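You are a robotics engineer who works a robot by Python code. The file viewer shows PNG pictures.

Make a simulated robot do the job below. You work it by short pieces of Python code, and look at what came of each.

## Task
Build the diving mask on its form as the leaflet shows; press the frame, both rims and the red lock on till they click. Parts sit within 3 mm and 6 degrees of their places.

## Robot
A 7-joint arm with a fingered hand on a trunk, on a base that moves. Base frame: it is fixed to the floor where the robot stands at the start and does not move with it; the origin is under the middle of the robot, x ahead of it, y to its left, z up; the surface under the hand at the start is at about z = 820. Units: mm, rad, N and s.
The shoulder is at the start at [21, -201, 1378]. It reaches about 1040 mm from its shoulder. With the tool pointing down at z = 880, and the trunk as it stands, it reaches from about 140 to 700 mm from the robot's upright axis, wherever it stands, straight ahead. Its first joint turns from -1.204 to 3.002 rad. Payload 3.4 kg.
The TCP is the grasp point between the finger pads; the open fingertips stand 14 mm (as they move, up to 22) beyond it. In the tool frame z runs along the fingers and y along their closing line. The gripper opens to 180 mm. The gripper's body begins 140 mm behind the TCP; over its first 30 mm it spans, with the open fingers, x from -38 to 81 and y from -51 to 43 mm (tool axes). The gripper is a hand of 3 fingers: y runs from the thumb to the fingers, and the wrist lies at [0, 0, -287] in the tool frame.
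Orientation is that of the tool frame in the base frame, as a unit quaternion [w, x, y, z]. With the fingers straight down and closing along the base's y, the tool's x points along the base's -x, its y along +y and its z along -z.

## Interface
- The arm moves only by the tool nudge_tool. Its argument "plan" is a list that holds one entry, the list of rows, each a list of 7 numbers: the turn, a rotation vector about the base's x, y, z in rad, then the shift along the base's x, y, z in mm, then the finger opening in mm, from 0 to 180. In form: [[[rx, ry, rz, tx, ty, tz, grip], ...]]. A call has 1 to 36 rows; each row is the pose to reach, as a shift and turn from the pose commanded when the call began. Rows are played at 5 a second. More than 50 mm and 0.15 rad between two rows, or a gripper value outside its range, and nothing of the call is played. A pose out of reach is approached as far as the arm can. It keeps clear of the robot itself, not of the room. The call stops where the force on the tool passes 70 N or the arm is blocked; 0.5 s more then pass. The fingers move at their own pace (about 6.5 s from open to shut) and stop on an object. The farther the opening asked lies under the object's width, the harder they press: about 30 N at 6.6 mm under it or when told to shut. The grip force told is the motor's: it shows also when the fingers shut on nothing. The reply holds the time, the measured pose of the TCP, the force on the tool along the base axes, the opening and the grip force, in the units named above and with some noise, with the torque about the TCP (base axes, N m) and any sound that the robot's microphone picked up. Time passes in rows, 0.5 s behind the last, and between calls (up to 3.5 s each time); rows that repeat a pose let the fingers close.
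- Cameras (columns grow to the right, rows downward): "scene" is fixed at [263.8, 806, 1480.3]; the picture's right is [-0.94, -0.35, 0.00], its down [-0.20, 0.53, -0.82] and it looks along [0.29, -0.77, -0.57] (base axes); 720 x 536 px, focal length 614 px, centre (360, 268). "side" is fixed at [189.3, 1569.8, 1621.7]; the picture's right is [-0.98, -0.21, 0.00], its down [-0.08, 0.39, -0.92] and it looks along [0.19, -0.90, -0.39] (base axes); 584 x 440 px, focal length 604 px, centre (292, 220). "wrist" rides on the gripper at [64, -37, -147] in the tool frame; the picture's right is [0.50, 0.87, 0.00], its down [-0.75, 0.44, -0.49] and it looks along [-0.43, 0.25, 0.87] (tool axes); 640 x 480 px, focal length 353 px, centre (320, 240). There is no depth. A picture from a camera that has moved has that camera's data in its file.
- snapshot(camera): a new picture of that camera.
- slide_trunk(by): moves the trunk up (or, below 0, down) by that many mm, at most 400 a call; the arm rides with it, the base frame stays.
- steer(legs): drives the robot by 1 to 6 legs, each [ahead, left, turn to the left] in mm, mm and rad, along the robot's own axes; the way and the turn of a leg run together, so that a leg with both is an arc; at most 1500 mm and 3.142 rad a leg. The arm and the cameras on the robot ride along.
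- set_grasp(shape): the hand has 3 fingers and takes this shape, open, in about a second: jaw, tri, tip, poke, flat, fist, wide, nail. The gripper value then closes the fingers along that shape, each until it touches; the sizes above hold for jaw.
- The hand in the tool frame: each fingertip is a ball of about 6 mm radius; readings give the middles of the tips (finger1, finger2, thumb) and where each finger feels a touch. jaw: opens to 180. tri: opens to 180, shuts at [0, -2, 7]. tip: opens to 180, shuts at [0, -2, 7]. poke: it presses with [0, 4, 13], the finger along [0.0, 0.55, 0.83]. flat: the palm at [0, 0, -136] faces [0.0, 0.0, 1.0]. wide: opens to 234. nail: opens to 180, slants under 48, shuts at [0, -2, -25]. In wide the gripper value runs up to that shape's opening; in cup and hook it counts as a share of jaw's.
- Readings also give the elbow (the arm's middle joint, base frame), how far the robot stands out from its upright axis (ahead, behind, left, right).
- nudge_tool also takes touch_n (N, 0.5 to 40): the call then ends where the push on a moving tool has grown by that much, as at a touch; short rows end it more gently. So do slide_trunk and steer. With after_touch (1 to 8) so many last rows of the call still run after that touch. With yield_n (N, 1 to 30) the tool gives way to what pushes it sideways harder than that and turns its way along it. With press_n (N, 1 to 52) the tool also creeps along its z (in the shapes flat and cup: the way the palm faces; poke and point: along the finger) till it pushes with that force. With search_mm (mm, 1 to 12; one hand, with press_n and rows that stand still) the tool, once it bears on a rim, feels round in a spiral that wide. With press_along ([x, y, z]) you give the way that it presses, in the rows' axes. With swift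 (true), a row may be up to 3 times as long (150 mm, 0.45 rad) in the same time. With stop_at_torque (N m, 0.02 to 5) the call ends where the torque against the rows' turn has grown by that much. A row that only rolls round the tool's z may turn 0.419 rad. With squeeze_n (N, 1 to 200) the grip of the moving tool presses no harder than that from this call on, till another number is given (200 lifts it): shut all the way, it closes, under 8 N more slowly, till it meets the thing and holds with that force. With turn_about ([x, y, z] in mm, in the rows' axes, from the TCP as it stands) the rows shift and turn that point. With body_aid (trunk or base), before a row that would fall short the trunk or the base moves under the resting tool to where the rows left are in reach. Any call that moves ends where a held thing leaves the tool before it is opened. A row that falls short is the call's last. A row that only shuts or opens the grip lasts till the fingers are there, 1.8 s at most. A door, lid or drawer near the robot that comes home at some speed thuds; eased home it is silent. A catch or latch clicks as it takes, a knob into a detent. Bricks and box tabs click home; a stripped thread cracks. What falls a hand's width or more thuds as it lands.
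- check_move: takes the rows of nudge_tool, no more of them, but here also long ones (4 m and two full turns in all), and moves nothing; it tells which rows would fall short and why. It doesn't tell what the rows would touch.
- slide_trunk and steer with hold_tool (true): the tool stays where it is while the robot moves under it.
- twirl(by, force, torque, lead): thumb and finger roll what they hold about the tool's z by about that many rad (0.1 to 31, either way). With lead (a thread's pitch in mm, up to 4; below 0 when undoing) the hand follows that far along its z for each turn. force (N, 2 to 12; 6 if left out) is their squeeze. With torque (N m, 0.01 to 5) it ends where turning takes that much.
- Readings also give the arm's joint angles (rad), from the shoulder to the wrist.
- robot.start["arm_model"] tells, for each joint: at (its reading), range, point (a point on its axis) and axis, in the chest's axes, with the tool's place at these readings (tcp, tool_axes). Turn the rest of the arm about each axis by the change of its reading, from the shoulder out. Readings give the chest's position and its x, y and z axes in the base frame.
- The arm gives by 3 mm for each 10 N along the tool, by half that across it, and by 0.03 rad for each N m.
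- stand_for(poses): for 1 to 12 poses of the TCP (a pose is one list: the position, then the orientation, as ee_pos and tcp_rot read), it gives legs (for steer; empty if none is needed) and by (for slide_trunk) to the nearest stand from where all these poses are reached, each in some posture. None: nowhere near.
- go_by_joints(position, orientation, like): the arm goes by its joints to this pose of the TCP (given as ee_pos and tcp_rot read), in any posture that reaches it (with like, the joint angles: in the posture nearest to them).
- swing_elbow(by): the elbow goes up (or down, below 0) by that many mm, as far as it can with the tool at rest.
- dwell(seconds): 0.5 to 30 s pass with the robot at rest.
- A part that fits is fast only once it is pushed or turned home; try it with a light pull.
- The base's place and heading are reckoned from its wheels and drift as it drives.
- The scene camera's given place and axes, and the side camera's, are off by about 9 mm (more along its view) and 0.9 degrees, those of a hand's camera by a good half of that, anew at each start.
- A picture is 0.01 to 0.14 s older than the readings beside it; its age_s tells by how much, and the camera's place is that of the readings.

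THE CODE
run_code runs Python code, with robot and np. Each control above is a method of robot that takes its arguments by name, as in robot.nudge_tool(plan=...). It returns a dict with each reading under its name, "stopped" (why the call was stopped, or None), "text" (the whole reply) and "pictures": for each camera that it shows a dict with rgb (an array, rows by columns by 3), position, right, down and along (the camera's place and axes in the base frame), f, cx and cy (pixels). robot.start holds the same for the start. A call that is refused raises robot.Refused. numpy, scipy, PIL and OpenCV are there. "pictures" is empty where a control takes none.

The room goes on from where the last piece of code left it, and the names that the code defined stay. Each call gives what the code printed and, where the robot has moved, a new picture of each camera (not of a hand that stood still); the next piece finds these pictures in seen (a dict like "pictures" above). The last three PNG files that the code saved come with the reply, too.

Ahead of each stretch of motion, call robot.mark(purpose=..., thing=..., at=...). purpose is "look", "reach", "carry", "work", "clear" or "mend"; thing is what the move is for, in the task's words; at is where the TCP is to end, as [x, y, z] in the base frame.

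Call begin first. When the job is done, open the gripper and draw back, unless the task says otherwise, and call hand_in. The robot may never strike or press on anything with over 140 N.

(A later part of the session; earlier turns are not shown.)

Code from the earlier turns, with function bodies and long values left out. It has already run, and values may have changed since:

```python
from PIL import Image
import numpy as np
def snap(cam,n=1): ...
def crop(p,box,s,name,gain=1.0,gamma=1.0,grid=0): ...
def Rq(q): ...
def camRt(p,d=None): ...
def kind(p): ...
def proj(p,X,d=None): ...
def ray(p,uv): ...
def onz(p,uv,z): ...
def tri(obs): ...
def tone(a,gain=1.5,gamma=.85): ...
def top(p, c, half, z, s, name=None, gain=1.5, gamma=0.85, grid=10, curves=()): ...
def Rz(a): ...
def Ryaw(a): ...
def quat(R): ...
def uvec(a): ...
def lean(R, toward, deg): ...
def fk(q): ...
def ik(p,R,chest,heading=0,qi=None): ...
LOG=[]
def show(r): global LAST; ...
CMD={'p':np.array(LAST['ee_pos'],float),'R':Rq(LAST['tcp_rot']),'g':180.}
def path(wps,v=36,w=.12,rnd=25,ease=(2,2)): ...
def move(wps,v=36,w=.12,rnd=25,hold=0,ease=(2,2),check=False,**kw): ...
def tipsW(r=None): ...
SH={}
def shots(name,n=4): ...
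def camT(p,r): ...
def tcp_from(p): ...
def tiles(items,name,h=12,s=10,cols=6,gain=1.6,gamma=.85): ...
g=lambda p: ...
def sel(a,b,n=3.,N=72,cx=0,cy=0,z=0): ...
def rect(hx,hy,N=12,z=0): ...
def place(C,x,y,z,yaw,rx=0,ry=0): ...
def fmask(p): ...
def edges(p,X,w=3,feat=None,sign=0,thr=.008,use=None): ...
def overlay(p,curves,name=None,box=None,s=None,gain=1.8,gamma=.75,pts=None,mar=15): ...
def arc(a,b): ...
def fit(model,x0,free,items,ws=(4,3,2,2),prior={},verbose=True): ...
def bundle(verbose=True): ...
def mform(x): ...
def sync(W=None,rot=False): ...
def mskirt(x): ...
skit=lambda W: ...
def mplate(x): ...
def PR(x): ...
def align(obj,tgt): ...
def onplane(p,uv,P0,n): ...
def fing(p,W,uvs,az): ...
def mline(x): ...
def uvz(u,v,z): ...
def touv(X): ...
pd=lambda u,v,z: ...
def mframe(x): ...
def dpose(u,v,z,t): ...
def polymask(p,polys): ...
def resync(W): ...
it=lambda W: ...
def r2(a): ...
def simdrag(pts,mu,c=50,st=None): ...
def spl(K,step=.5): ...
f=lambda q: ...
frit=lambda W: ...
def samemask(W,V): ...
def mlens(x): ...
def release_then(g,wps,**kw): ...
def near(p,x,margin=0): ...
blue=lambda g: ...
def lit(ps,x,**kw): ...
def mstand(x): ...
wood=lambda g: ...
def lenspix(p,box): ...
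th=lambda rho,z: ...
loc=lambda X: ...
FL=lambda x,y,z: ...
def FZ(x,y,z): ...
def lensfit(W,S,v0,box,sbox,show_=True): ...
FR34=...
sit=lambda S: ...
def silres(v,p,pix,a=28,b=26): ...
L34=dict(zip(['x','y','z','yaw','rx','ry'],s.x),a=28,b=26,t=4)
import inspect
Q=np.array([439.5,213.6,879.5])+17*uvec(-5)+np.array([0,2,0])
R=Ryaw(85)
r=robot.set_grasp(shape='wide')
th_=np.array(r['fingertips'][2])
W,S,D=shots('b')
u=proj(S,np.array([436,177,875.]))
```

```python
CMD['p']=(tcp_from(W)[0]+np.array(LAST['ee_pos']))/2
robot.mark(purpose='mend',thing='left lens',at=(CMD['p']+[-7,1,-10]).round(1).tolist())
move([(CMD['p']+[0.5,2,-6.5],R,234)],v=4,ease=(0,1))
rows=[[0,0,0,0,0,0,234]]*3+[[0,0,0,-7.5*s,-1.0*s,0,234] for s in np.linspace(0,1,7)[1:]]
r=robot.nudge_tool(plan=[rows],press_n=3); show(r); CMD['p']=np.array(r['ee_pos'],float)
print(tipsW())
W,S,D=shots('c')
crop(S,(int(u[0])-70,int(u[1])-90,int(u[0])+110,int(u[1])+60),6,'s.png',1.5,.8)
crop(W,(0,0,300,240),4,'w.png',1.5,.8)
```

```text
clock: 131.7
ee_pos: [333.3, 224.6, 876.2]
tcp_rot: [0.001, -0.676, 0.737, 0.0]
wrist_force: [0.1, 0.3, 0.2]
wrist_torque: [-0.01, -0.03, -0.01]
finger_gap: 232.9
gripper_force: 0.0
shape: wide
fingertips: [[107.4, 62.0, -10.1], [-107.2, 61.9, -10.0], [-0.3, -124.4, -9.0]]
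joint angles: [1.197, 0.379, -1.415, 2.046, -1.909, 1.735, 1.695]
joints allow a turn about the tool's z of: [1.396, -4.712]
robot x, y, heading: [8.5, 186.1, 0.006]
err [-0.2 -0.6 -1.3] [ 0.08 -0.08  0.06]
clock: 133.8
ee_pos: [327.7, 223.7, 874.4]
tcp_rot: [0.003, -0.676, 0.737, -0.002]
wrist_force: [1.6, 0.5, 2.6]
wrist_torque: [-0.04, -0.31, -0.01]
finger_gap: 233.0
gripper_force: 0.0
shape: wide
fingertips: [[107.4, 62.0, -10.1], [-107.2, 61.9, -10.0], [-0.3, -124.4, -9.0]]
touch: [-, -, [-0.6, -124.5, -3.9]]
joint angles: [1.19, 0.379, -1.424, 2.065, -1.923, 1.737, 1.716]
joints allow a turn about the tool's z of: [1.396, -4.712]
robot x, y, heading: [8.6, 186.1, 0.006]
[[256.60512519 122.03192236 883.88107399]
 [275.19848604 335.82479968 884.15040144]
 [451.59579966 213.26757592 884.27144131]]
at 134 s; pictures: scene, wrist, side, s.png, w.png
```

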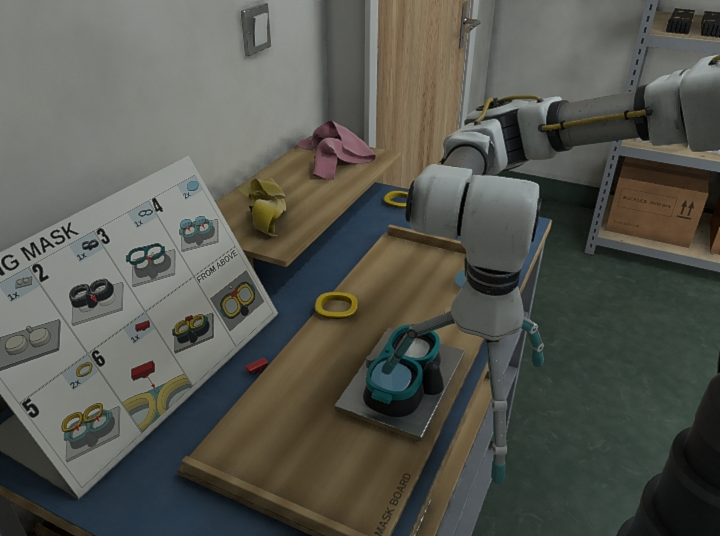

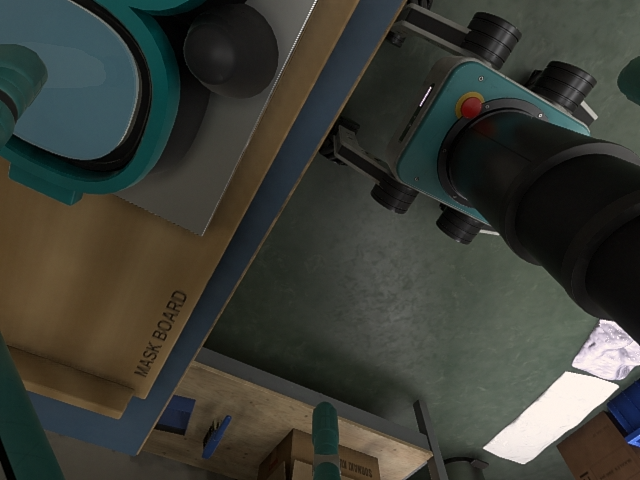

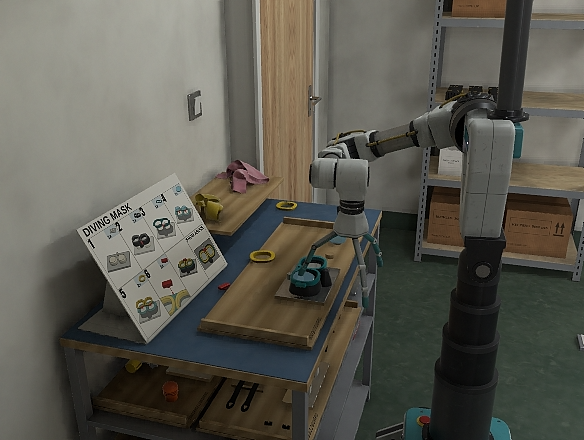

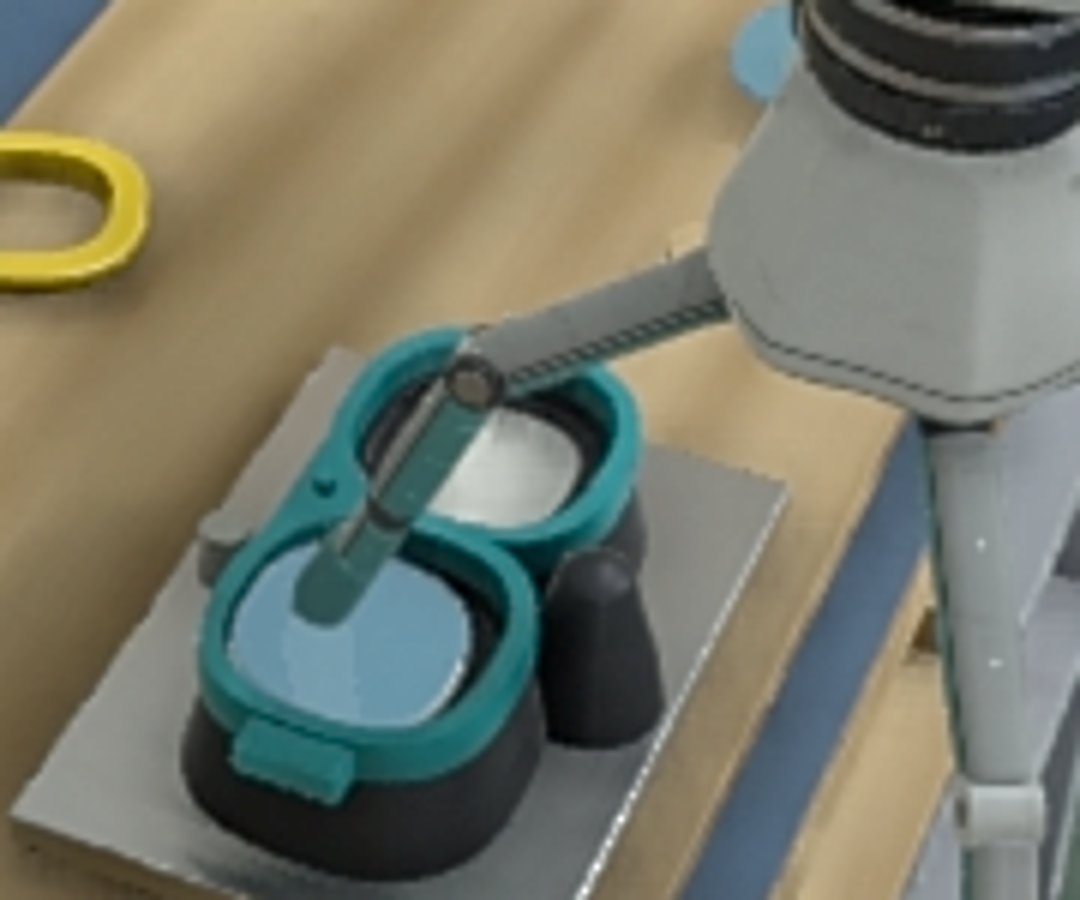

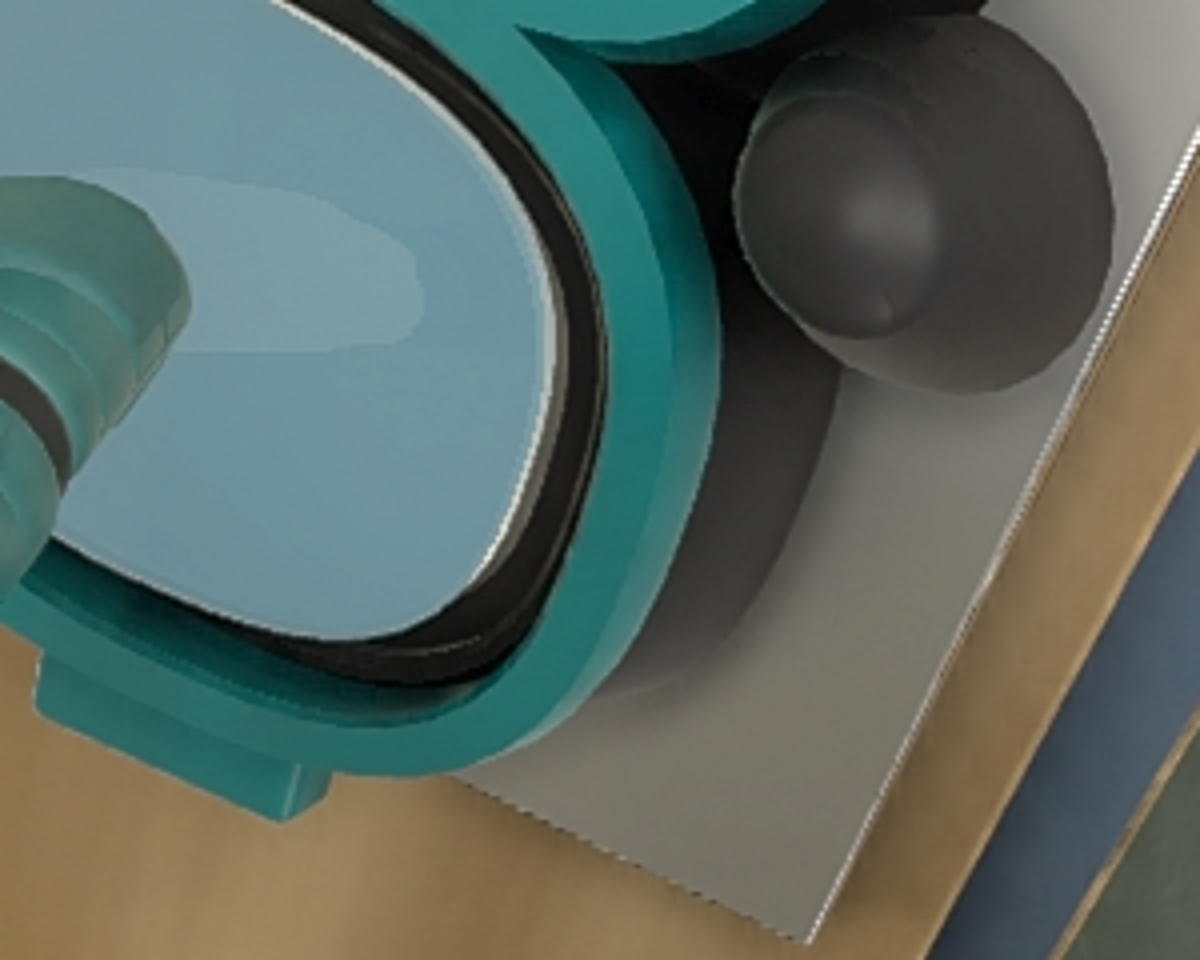

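```python
Wb,Sb=SH['b']['W'],SH['b']['S']; Wc,Sc=SH['c']['W'],SH['c']['S']
a=top(Wb,(439.5,213.6),42,879.5,9,gain=2.2,gamma=.7);b=top(Wc,(439.5,213.6),42,879.5,9,gain=2.2,gamma=.7)
im=Image.new('RGB',(a.width*2,a.height));im.paste(a,(0,0));im.paste(b,(a.width,0));im.save('t.png')
Sc=snap('scene',12)
d=np.clip(128+4*(Sc['rgb'].astype(float)-Sb['rgb'].astype(float)*Sc['rgb'][300:420,330:370].mean()/Sb['rgb'][300:420,330:370].mean()),0,255).astype(np.uint8)
crop(d,(355,320,455,420),10,'d.png')
crop(Wb,(0,0,220,210),5,'w.png',2.6,.65)
print(L34)
for r in LOG[38:]: print(r['clock'],r['ee_pos'],r['wrist_force'],r['wrist_torque'],r['finger_gap'],[l for l in r['text'].split('\n') if 'heard' in l or 'mean' in l])
```

```text
{'x': np.float64(444.03847642114994), 'y': np.float64(212.63750773931653), 'z': np.float64(880.0574693953637), 'yaw': np.float64(-10.430434096255734), 'rx': np.float64(-0.5963595639341962), 'ry': np.float64(-15.996431793458449), 'a': 28, 'b': 26, 't': 4}
100.1 [439.5, 214.3, 900.9] [-0.4, -0.6, -0.3] [-0.02, -0.02, 0.0] 45.1 []
101.7 [442.9, 212.9, 902.7] [0.5, -0.2, -0.1] [0.01, 0.0, 0.04] 23.9 []
103.2 [443.3, 213.1, 898.5] [-0.3, -0.2, 0.9] [0.02, -0.01, 0.0] 21.9 []
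106.2 [436.1, 213.5, 896.4] [-0.4, -0.9, 3.5] [-0.01, -0.06, 0.03] 22.0 []
108.6 [461.0, 211.9, 898.8] [-0.6, 0.3, 0.1] [0.03, -0.04, -0.02] 22.0 []
111.1 [450.4, 212.2, 898.1] [4.1, -0.2, 2.9] [-0.01, -0.06, 0.04] 22.8 []
112.3 [446.0, 213.4, 899.6] [7.9, -0.7, 2.5] [0.01, -0.17, -0.02] 24.1 []
113.8 [448.6, 213.4, 901.0] [9.6, -0.3, 3.7] [0.03, -0.2, 0.03] 22.4 []
115.6 [451.5, 214.1, 904.5] [3.9, 0.2, 2.3] [0.0, -0.06, -0.02] 20.7 []
116.8 [452.1, 211.5, 899.0] [1.1, 0.5, 1.7] [0.01, -0.05, -0.02] 21.2 []
118.1 [451.8, 213.3, 901.3] [0.0, 1.3, -0.6] [0.04, -0.01, 0.03] 26.8 []
119.6 [440.8, 213.4, 900.5] [0.3, -0.3, 0.8] [0.01, 0.0, 0.0] 26.8 []
121.6 [440.1, 213.2, 897.0] [-1.0, 0.8, 1.7] [0.02, -0.03, -0.01] 26.9 []
122.8 [443.4, 215.9, 901.2] [-0.8, 0.4, 1.8] [-0.05, 0.0, 0.0] 26.5 []
125.0 [443.9, 215.6, 893.8] [-0.1, -0.9, 16.4] [-0.13, -0.19, 0.07] 26.9 ['mean force: [0.05, -0.56, 13.06]']
127.3 [439.3, 213.6, 894.3] [-0.9, 0.4, 0.6] [-0.01, -0.03, 0.0] 27.7 []
128.7 [399.1, 214.7, 921.2] [-0.4, -0.6, -0.6] [0.03, 0.03, 0.02] 39.8 []
129.6 [399.1, 214.8, 921.2] [-0.2, 0.4, -1.0] [0.01, 0.01, -0.02] 232.3 []
130.8 [332.7, 222.3, 884.0] [0.0, 0.1, -0.3] [-0.04, 0.01, 0.04] 232.9 []
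131.7 [333.3, 224.6, 876.2] [0.1, 0.3, 0.2] [-0.01, -0.03, -0.01] 232.9 []
133.8 [327.7, 223.7, 874.4] [1.6, 0.5, 2.6] [-0.04, -0.31, -0.01] 233.0 []
at 134 s; pictures: t.png, d.png, w.png
```

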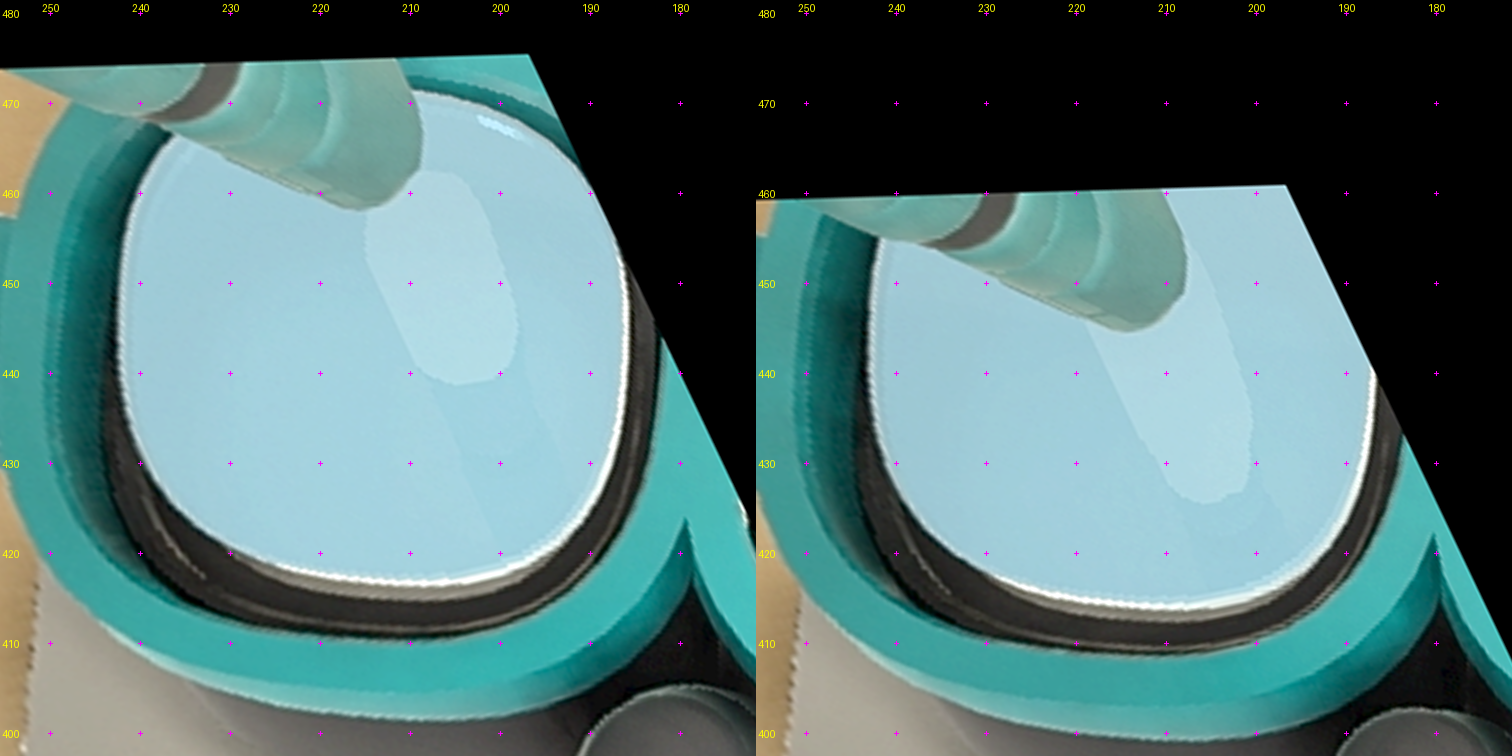

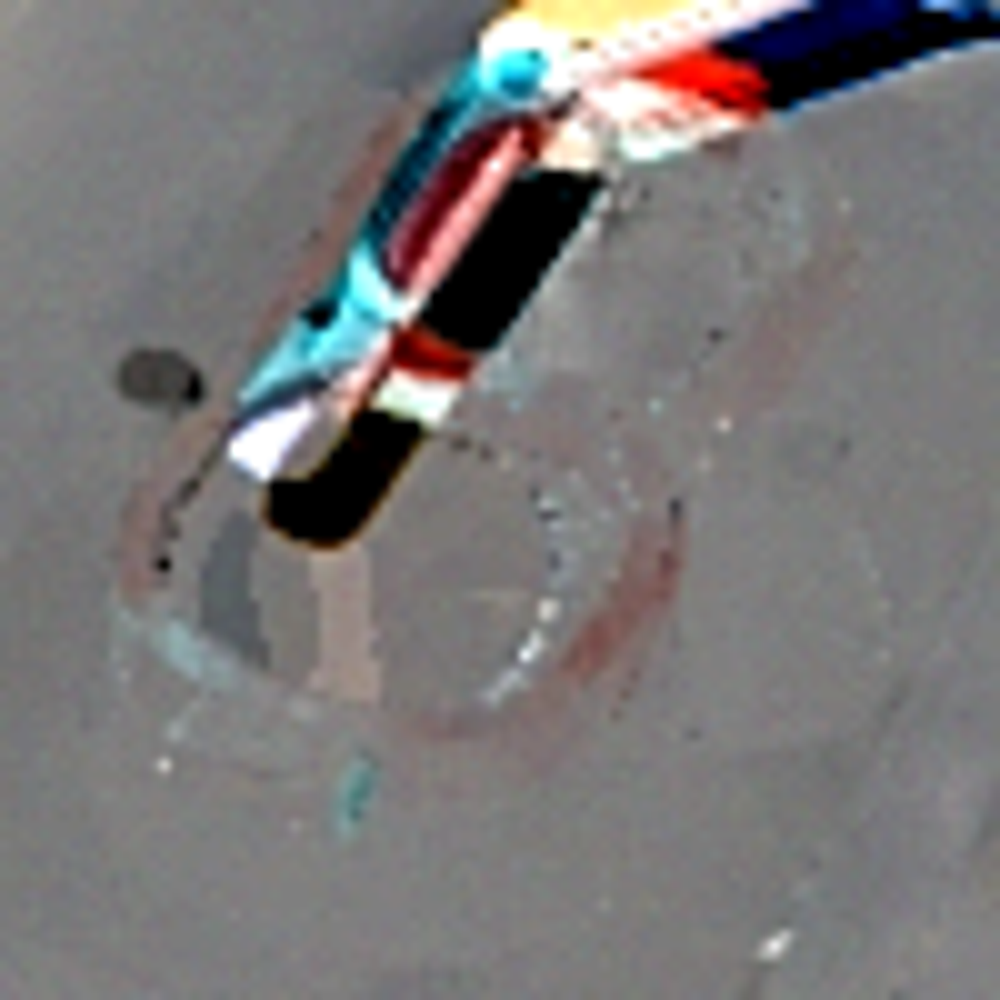

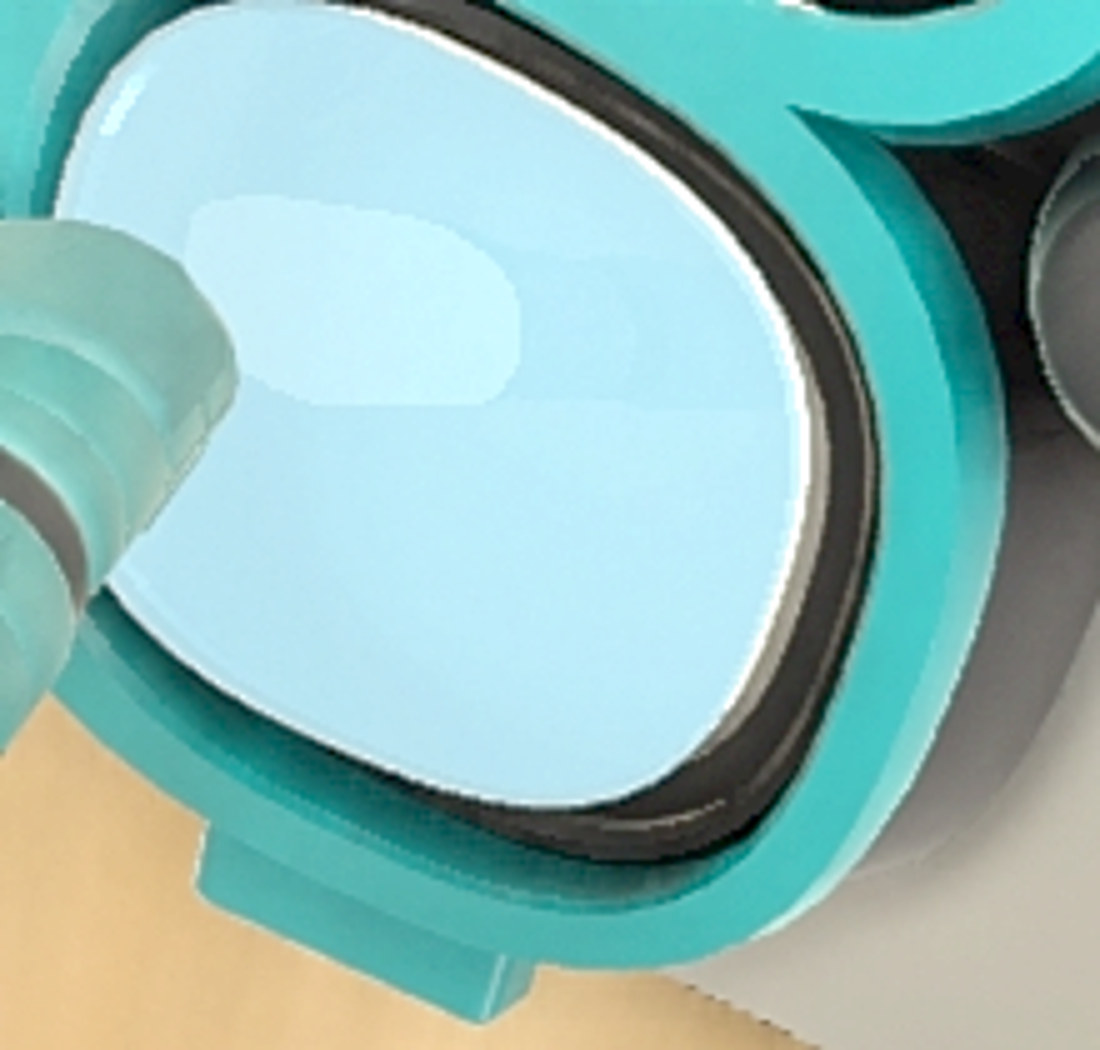

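```python
for Wx in (Wb,Wc):
    p_,R_=tcp_from(Wx); print(p_, p_+R_@np.array([-.3,-124.4,-9]))
```

```text
[333.35158706 224.16613331 883.96242053] [457.30481102 213.64402207 892.98096451]
[325.88216655 226.30955617 873.24199825] [449.77998123 215.8777218  883.08877628]
at 134 s; pictures: none, as the robot has not moved
```

```python
robot.mark(purpose='mend',thing='left lens',at=(CMD['p']+[2,-2,-3]).round(1).tolist())
rows=[[0,0,0,0.5,0,3.5,234],[0,0,0,6,-1.5,4.5,234],[0,0,0,9.5,-2.5,3.5,234],[0,0,0,9.5,-2.5,0.5,234],[0,0,0,9.5,-2.5,-2.5,234]]
rows+=[[0,0,0,9.5-8*s,-2.5+.3*s,-2.5-.5*s,234] for s in np.linspace(0,1,10)[1:]]
rows+=[rows[-1]]*2
r=robot.nudge_tool(plan=[rows]); show(r); CMD['p']=np.array(r['ee_pos'],float)
print(tipsW())
W,S,D=shots('d',8)
p_,R_=tcp_from(W); print(p_, p_+R_@np.array([-.3,-124.4,-9]))
crop(S,(int(u[0])-70,int(u[1])-90,int(u[0])+110,int(u[1])+60),6,'s.png',1.5,.8)
crop(W,(0,0,300,240),4,'w.png',1.8,.7)
def sdiff(A,B,box=(355,320,455,420),s=10,name='d.png'):
    d=np.clip(128+4*(B['rgb'].astype(float)-A['rgb'].astype(float)*B['rgb'][300:420,330:370].mean()/A['rgb'][300:420,330:370].mean()),0,255).astype(np.uint8); crop(d,box,s,name)
sdiff(Sb,S)
```

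```text
clock: 137.3
ee_pos: [328.6, 222.1, 871.7]
tcp_rot: [0.007, -0.676, 0.737, -0.004]
wrist_force: [2.7, 0.5, 4.0]
mean force: [2.87, 0.22, 4.56]
wrist_torque: [-0.04, -0.55, 0.03]
finger_gap: 233.1
gripper_force: 0.1
shape: wide
fingertips: [[107.4, 62.0, -10.1], [-107.2, 61.9, -10.0], [-0.3, -124.4, -9.0]]
touch: [-, -, [-0.6, -124.8, -4.4]]
joint angles: [1.189, 0.386, -1.426, 2.072, -1.936, 1.735, 1.714]
joints allow a turn about the tool's z of: [1.396, -4.712]
robot x, y, heading: [8.6, 186.1, 0.006]
[[257.42771358 120.40937823 880.31934394]
 [276.01495566 334.20082423 881.27435738]
 [452.40649384 211.64251367 882.61068576]]
[328.17399182 222.42443776 871.31966948] [451.95252861 212.0563875  882.6257764 ]
at 137 s; pictures: scene, wrist, side, s.png, w.png, d.png
```

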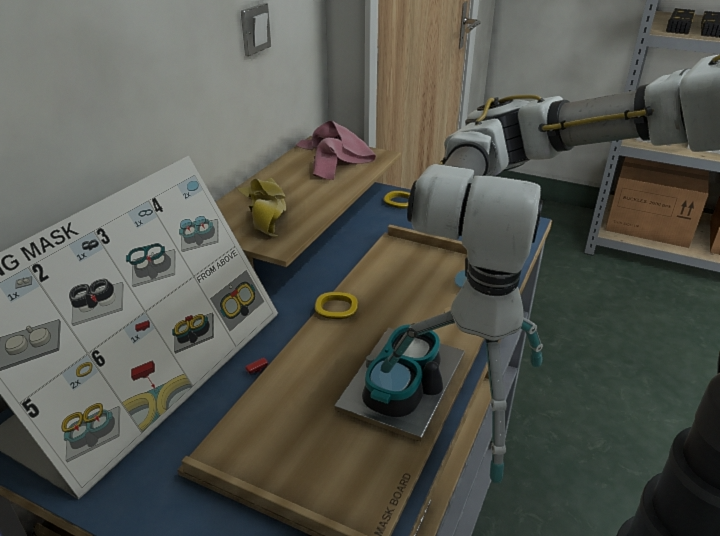

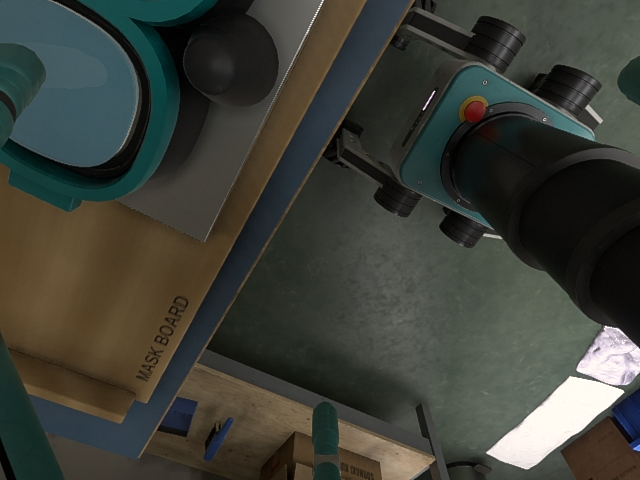

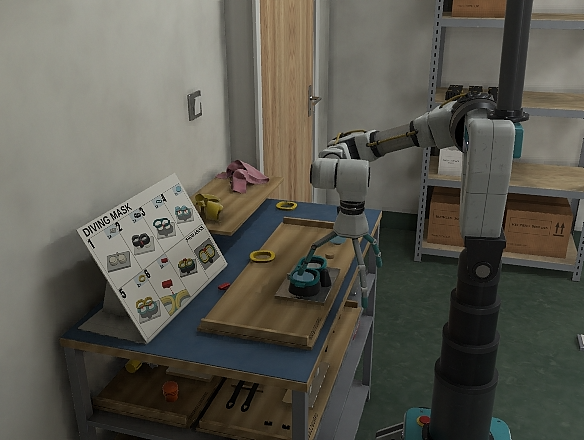

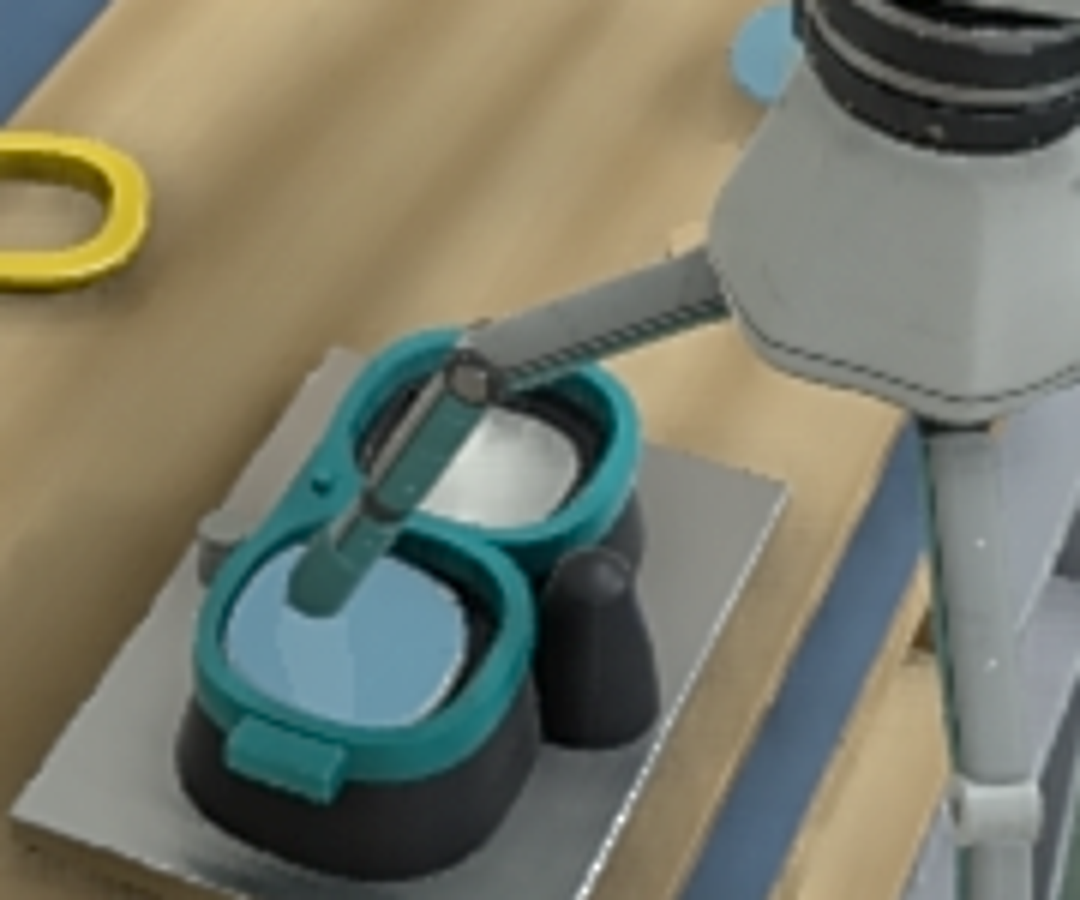

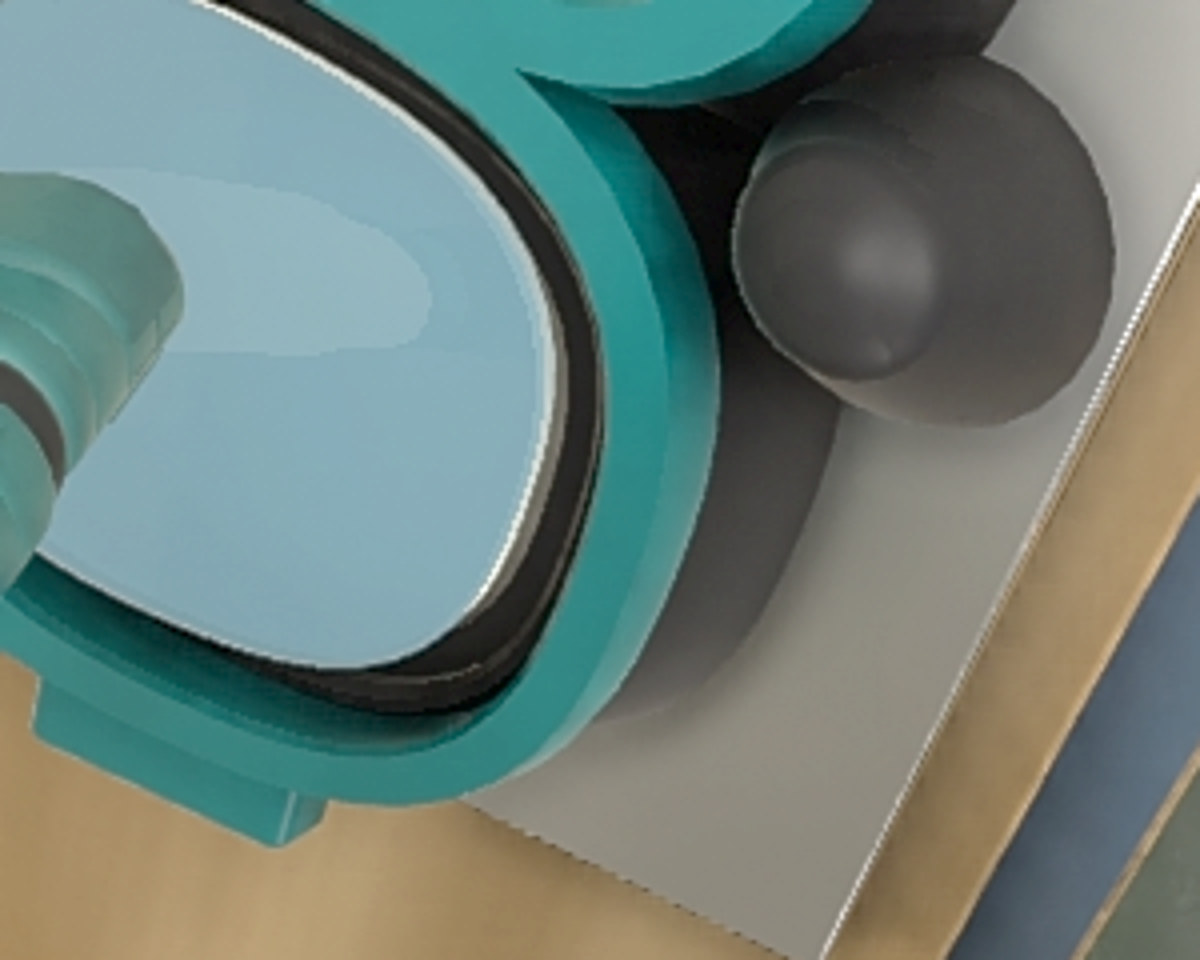

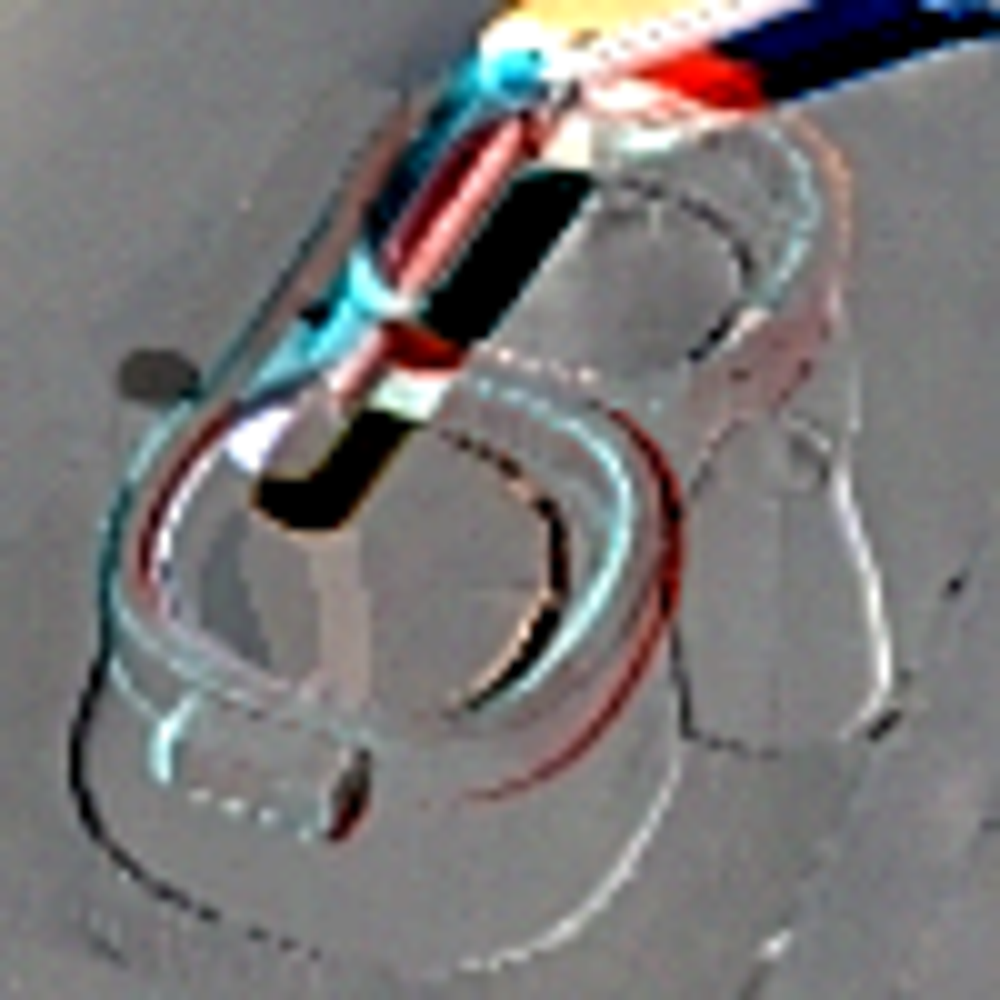

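```python
Wa,Sa=SH['a']['W'],SH['a']['S']
polymask(Wa,[[(0,170),(240,180),(275,170),(305,178),(312,200),(300,215),(255,228),(155,245),(155,480),(0,480)],[(307,240),(328,232),(349,240),(360,480),(305,480)],[(350,185),(365,170),(420,165),(450,165),(640,200),(640,480),(520,480),(515,250),(420,218),(360,218),(350,205)]])
polymask(Wb,[[(0,38),(30,40),(52,65),(50,90),(20,140),(0,160)]])
x0=dict(FR34)
Fa=fit(mframe,x0,['x','y','yaw','z'],[(Wa,'Li',{}),(Wa,'Ri',{}),(Wa,'L',dict(use=arc(350,65)|arc(115,200))),(Wa,'R',dict(use=arc(125,245)|arc(295,10)))])
C=mframe(Fa)
La=dict(x=443.5,y=213.5,z=Fa['z']-4,yaw=-5,a=28,b=26,t=4,rx=0,ry=0)
La=fit(mlens,La,['x','y','yaw'],[(Wa,'t',dict(use=arc(20,250),sign=-1)),(Wa,'b',dict(use=arc(255,300),sign=-1))])
def rel(o,f,h=36.7):
    p,R=PR(f); q=R.T@(PR(o)[0]-p); return (q-[0,h,0]).round(2),round(o['yaw']-f['yaw'],1)
print(rel(La,Fa))
overlay(Wa,[C['Li'],C['L'],mlens(La)['t'],mlens(La)['b'],C['Ri']],'o1.png',box=(235,100,425,300),s=6)
Fb=fit(mframe,Fa,['x','y'],[(Wb,'Li',dict(use=arc(10,130))),(Wb,'L',dict(use=arc(30,65)|arc(115,135))),(Wb,'L',dict(use=arc(140,230)))])
Lb=fit(mlens,La,['x','y','yaw'],[(Wb,'t',dict(use=arc(320,125),sign=-1)),(Wb,'b',dict(use=arc(135,300),sign=-1))])
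print(rel(Lb,Fb));C=mframe(Fb)
overlay(Wb,[C['Li'],C['L'],mlens(Lb)['t'],mlens(Lb)['b'],C['Ri']],'o2.png',box=(0,0,220,210),s=5,gain=2.2)
# thumb slant from scene picture a
ra=SH['a']['r']; pa_=np.array(ra['ee_pos']); n=uvec(85)
for q in [(350,440),(243,272),(418,580),(405,600)]:
    uv=np.array([int(u[0])-90+q[0]/6,int(u[1])-90+q[1]/6]); o,dv_=ray(Sa,uv); X=o+dv_*((pa_-o)@n)/(dv_@n); print(q,((X-pa_)@uvec(-5)).round(1),(pa_[2]-X[2]).round(1))
```

```text
{'x': 435.89, 'y': 176.55, 'yaw': -5.4, 'z': 884.51} n [37, 44, 18, 25] med 0.25
{'x': 444.42, 'y': 212.98, 'yaw': 0.69} n [16, 7] med 0.21
(array([ 5.07,  0.37, -4.  ]), 6.1)
{'x': 436.44, 'y': 178.0} n [15, 7, 19] med 0.28
{'x': 444.31, 'y': 214.12, 'yaw': -0.94} n [20, 21] med 0.55
(array([ 4.44, -0.  , -4.  ]), 4.5)
(350, 440) 35.1 -29.1
(243, 272) 62.0 -69.3
(418, 580) 17.3 7.5
(405, 600) 20.5 15.2
at 137 s; pictures: o1.png, o2.png
```

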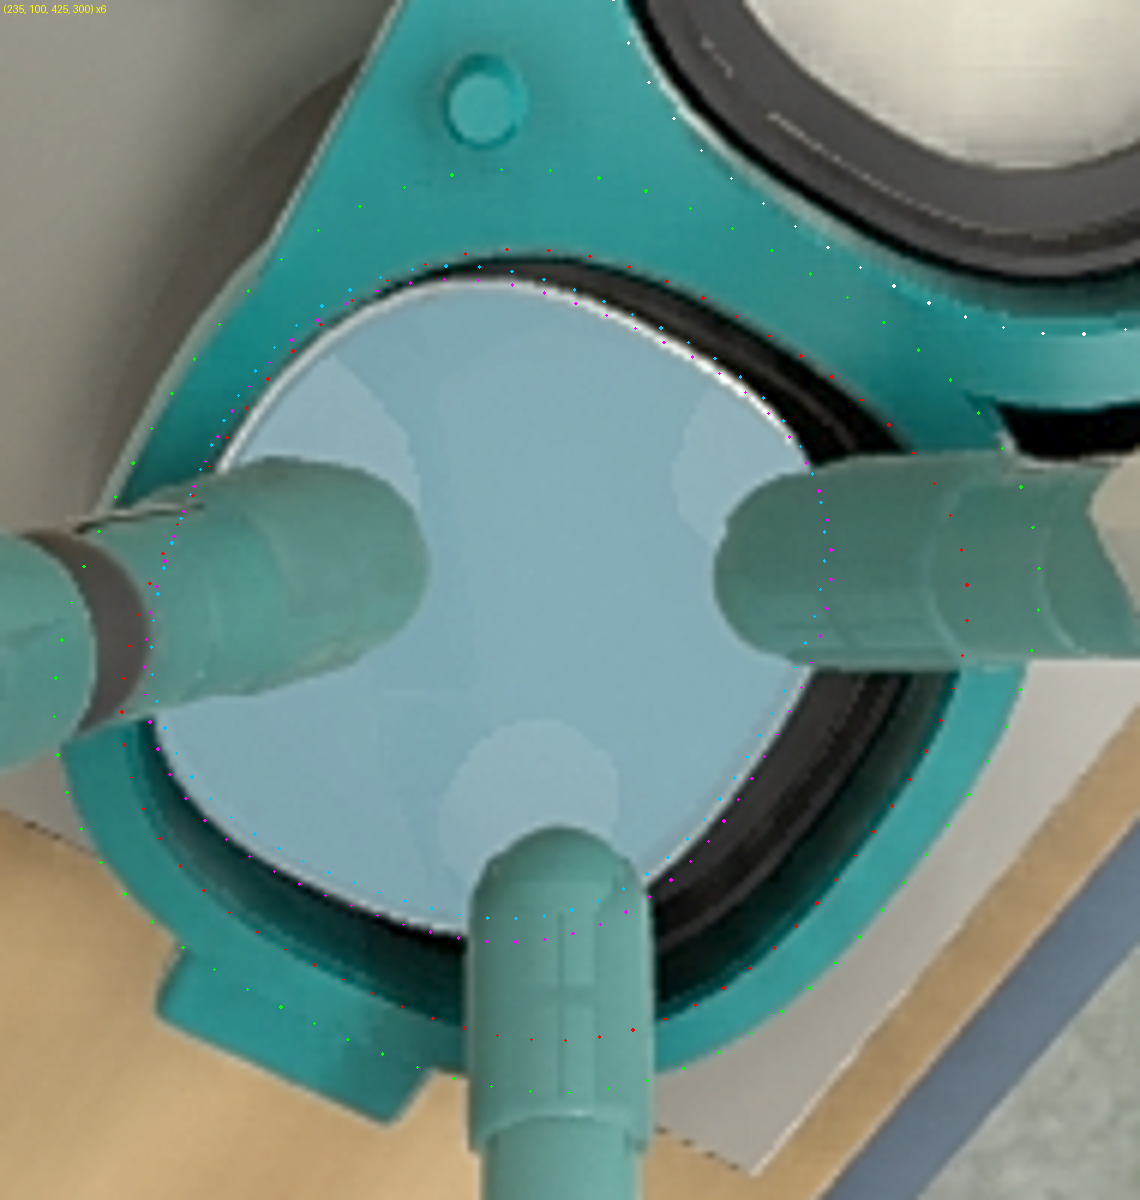

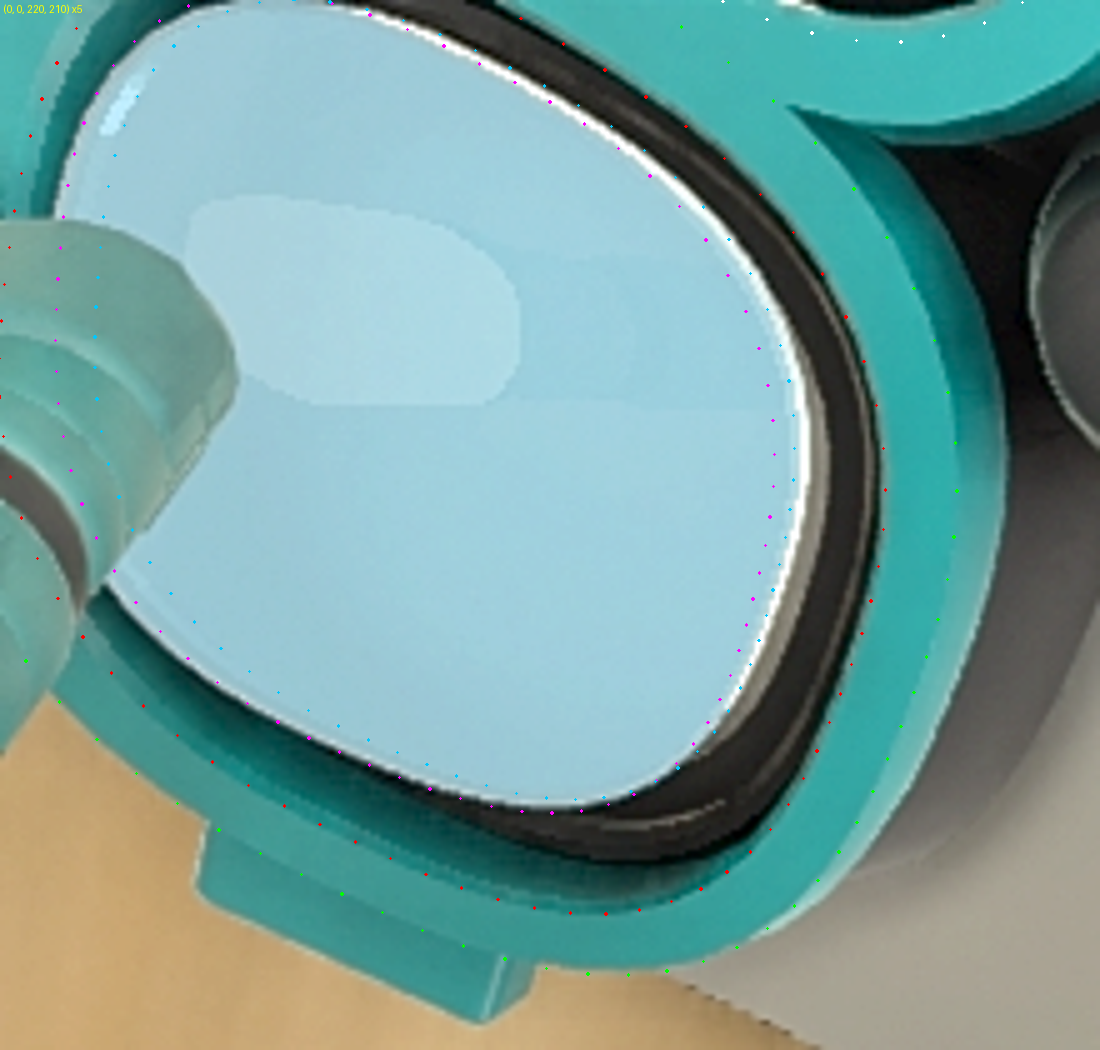

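```python
red=lambda g:g[...,0]
def mfr2(x):
    f=lambda C:place(C,x['x'],x['y'],x['z'],x['yaw']); d={}
    for n,s in(('L',1),('R',-1)):
        d[n]=f(sel(38.24,36.19,2.6,cy=s*36.7)); d[n+'w']=f(sel(x['w']+2,x['w'],2.6,cy=s*36.7,z=-x['c'])); d[n+'c']=f(sel(x['w']+2+x['c'],x['w']+x['c'],2.6,cy=s*36.7))
        d[n+'lip']=f(sel(29.3,27.3,2.6,cy=s*36.7,z=-7.5)); d[n+'led']=f(sel(24.6,22.7,2.6,cy=s*36.7,z=-11))
    return d
def mboth(x):
    d={}
    L=mlens(x)
    for k,F in(('a',Fa),('b',Fb)):
        for c in 'tb': d[k+c]=place(L[c]+[0,36.7,0],F['x'],F['y'],F['z'],F['yaw'])
    return d
x=dict(x=4.4,y=.2,z=-5.3,yaw=5,a=28,b=26,t=4,rx=0,ry=-3)
items=[(Wa,'at',dict(use=arc(25,235),sign=-1,feat=red)),(Wa,'ab',dict(use=arc(240,298),sign=-1,feat=red)),(Wb,'bt',dict(use=arc(320,125),sign=-1,feat=red)),(Wb,'bb',dict(use=arc(135,300),sign=-1,feat=red))]
x=fit(mboth,x,['x','y','z','yaw','rx','ry'],items,ws=(5,4,3,3))
x=fit(mboth,x,['x','y','z','yaw','rx','ry','a','b','t'],items,ws=(3,3)); LR=x
C=mboth(x); A=mfr2(dict(Fa,w=30.7,c=1.3)); B=mfr2(dict(Fb,w=30.7,c=1.3))
overlay(Wa,[C['at'],C['ab'],A['Lw'],A['Llip'],A['Rw'],A['Rc'],A['Rlip'],A['Rled']],'o1.png',box=(235,0,535,300),s=5,gain=2.4,gamma=.65)
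overlay(Wb,[C['bt'],C['bb'],B['Lw'],B['Llip'],B['Lled'],B['Lc']],'o2.png',box=(0,0,220,210),s=5,gain=2.4,gamma=.65)
```

```text
{'x': 4.13, 'y': 0.29, 'z': -4.62, 'yaw': 0.47, 'rx': 0.22, 'ry': -5.42} n [16, 10, 20, 32] med 0.14
{'x': 3.53, 'y': -0.31, 'z': -4.22, 'yaw': 0.39, 'rx': 1.61, 'ry': -8.1, 'a': 27.89, 'b': 25.84, 't': 1.41} n [16, 9, 20, 32] med 0.14
at 137 s; pictures: o1.png, o2.png
```

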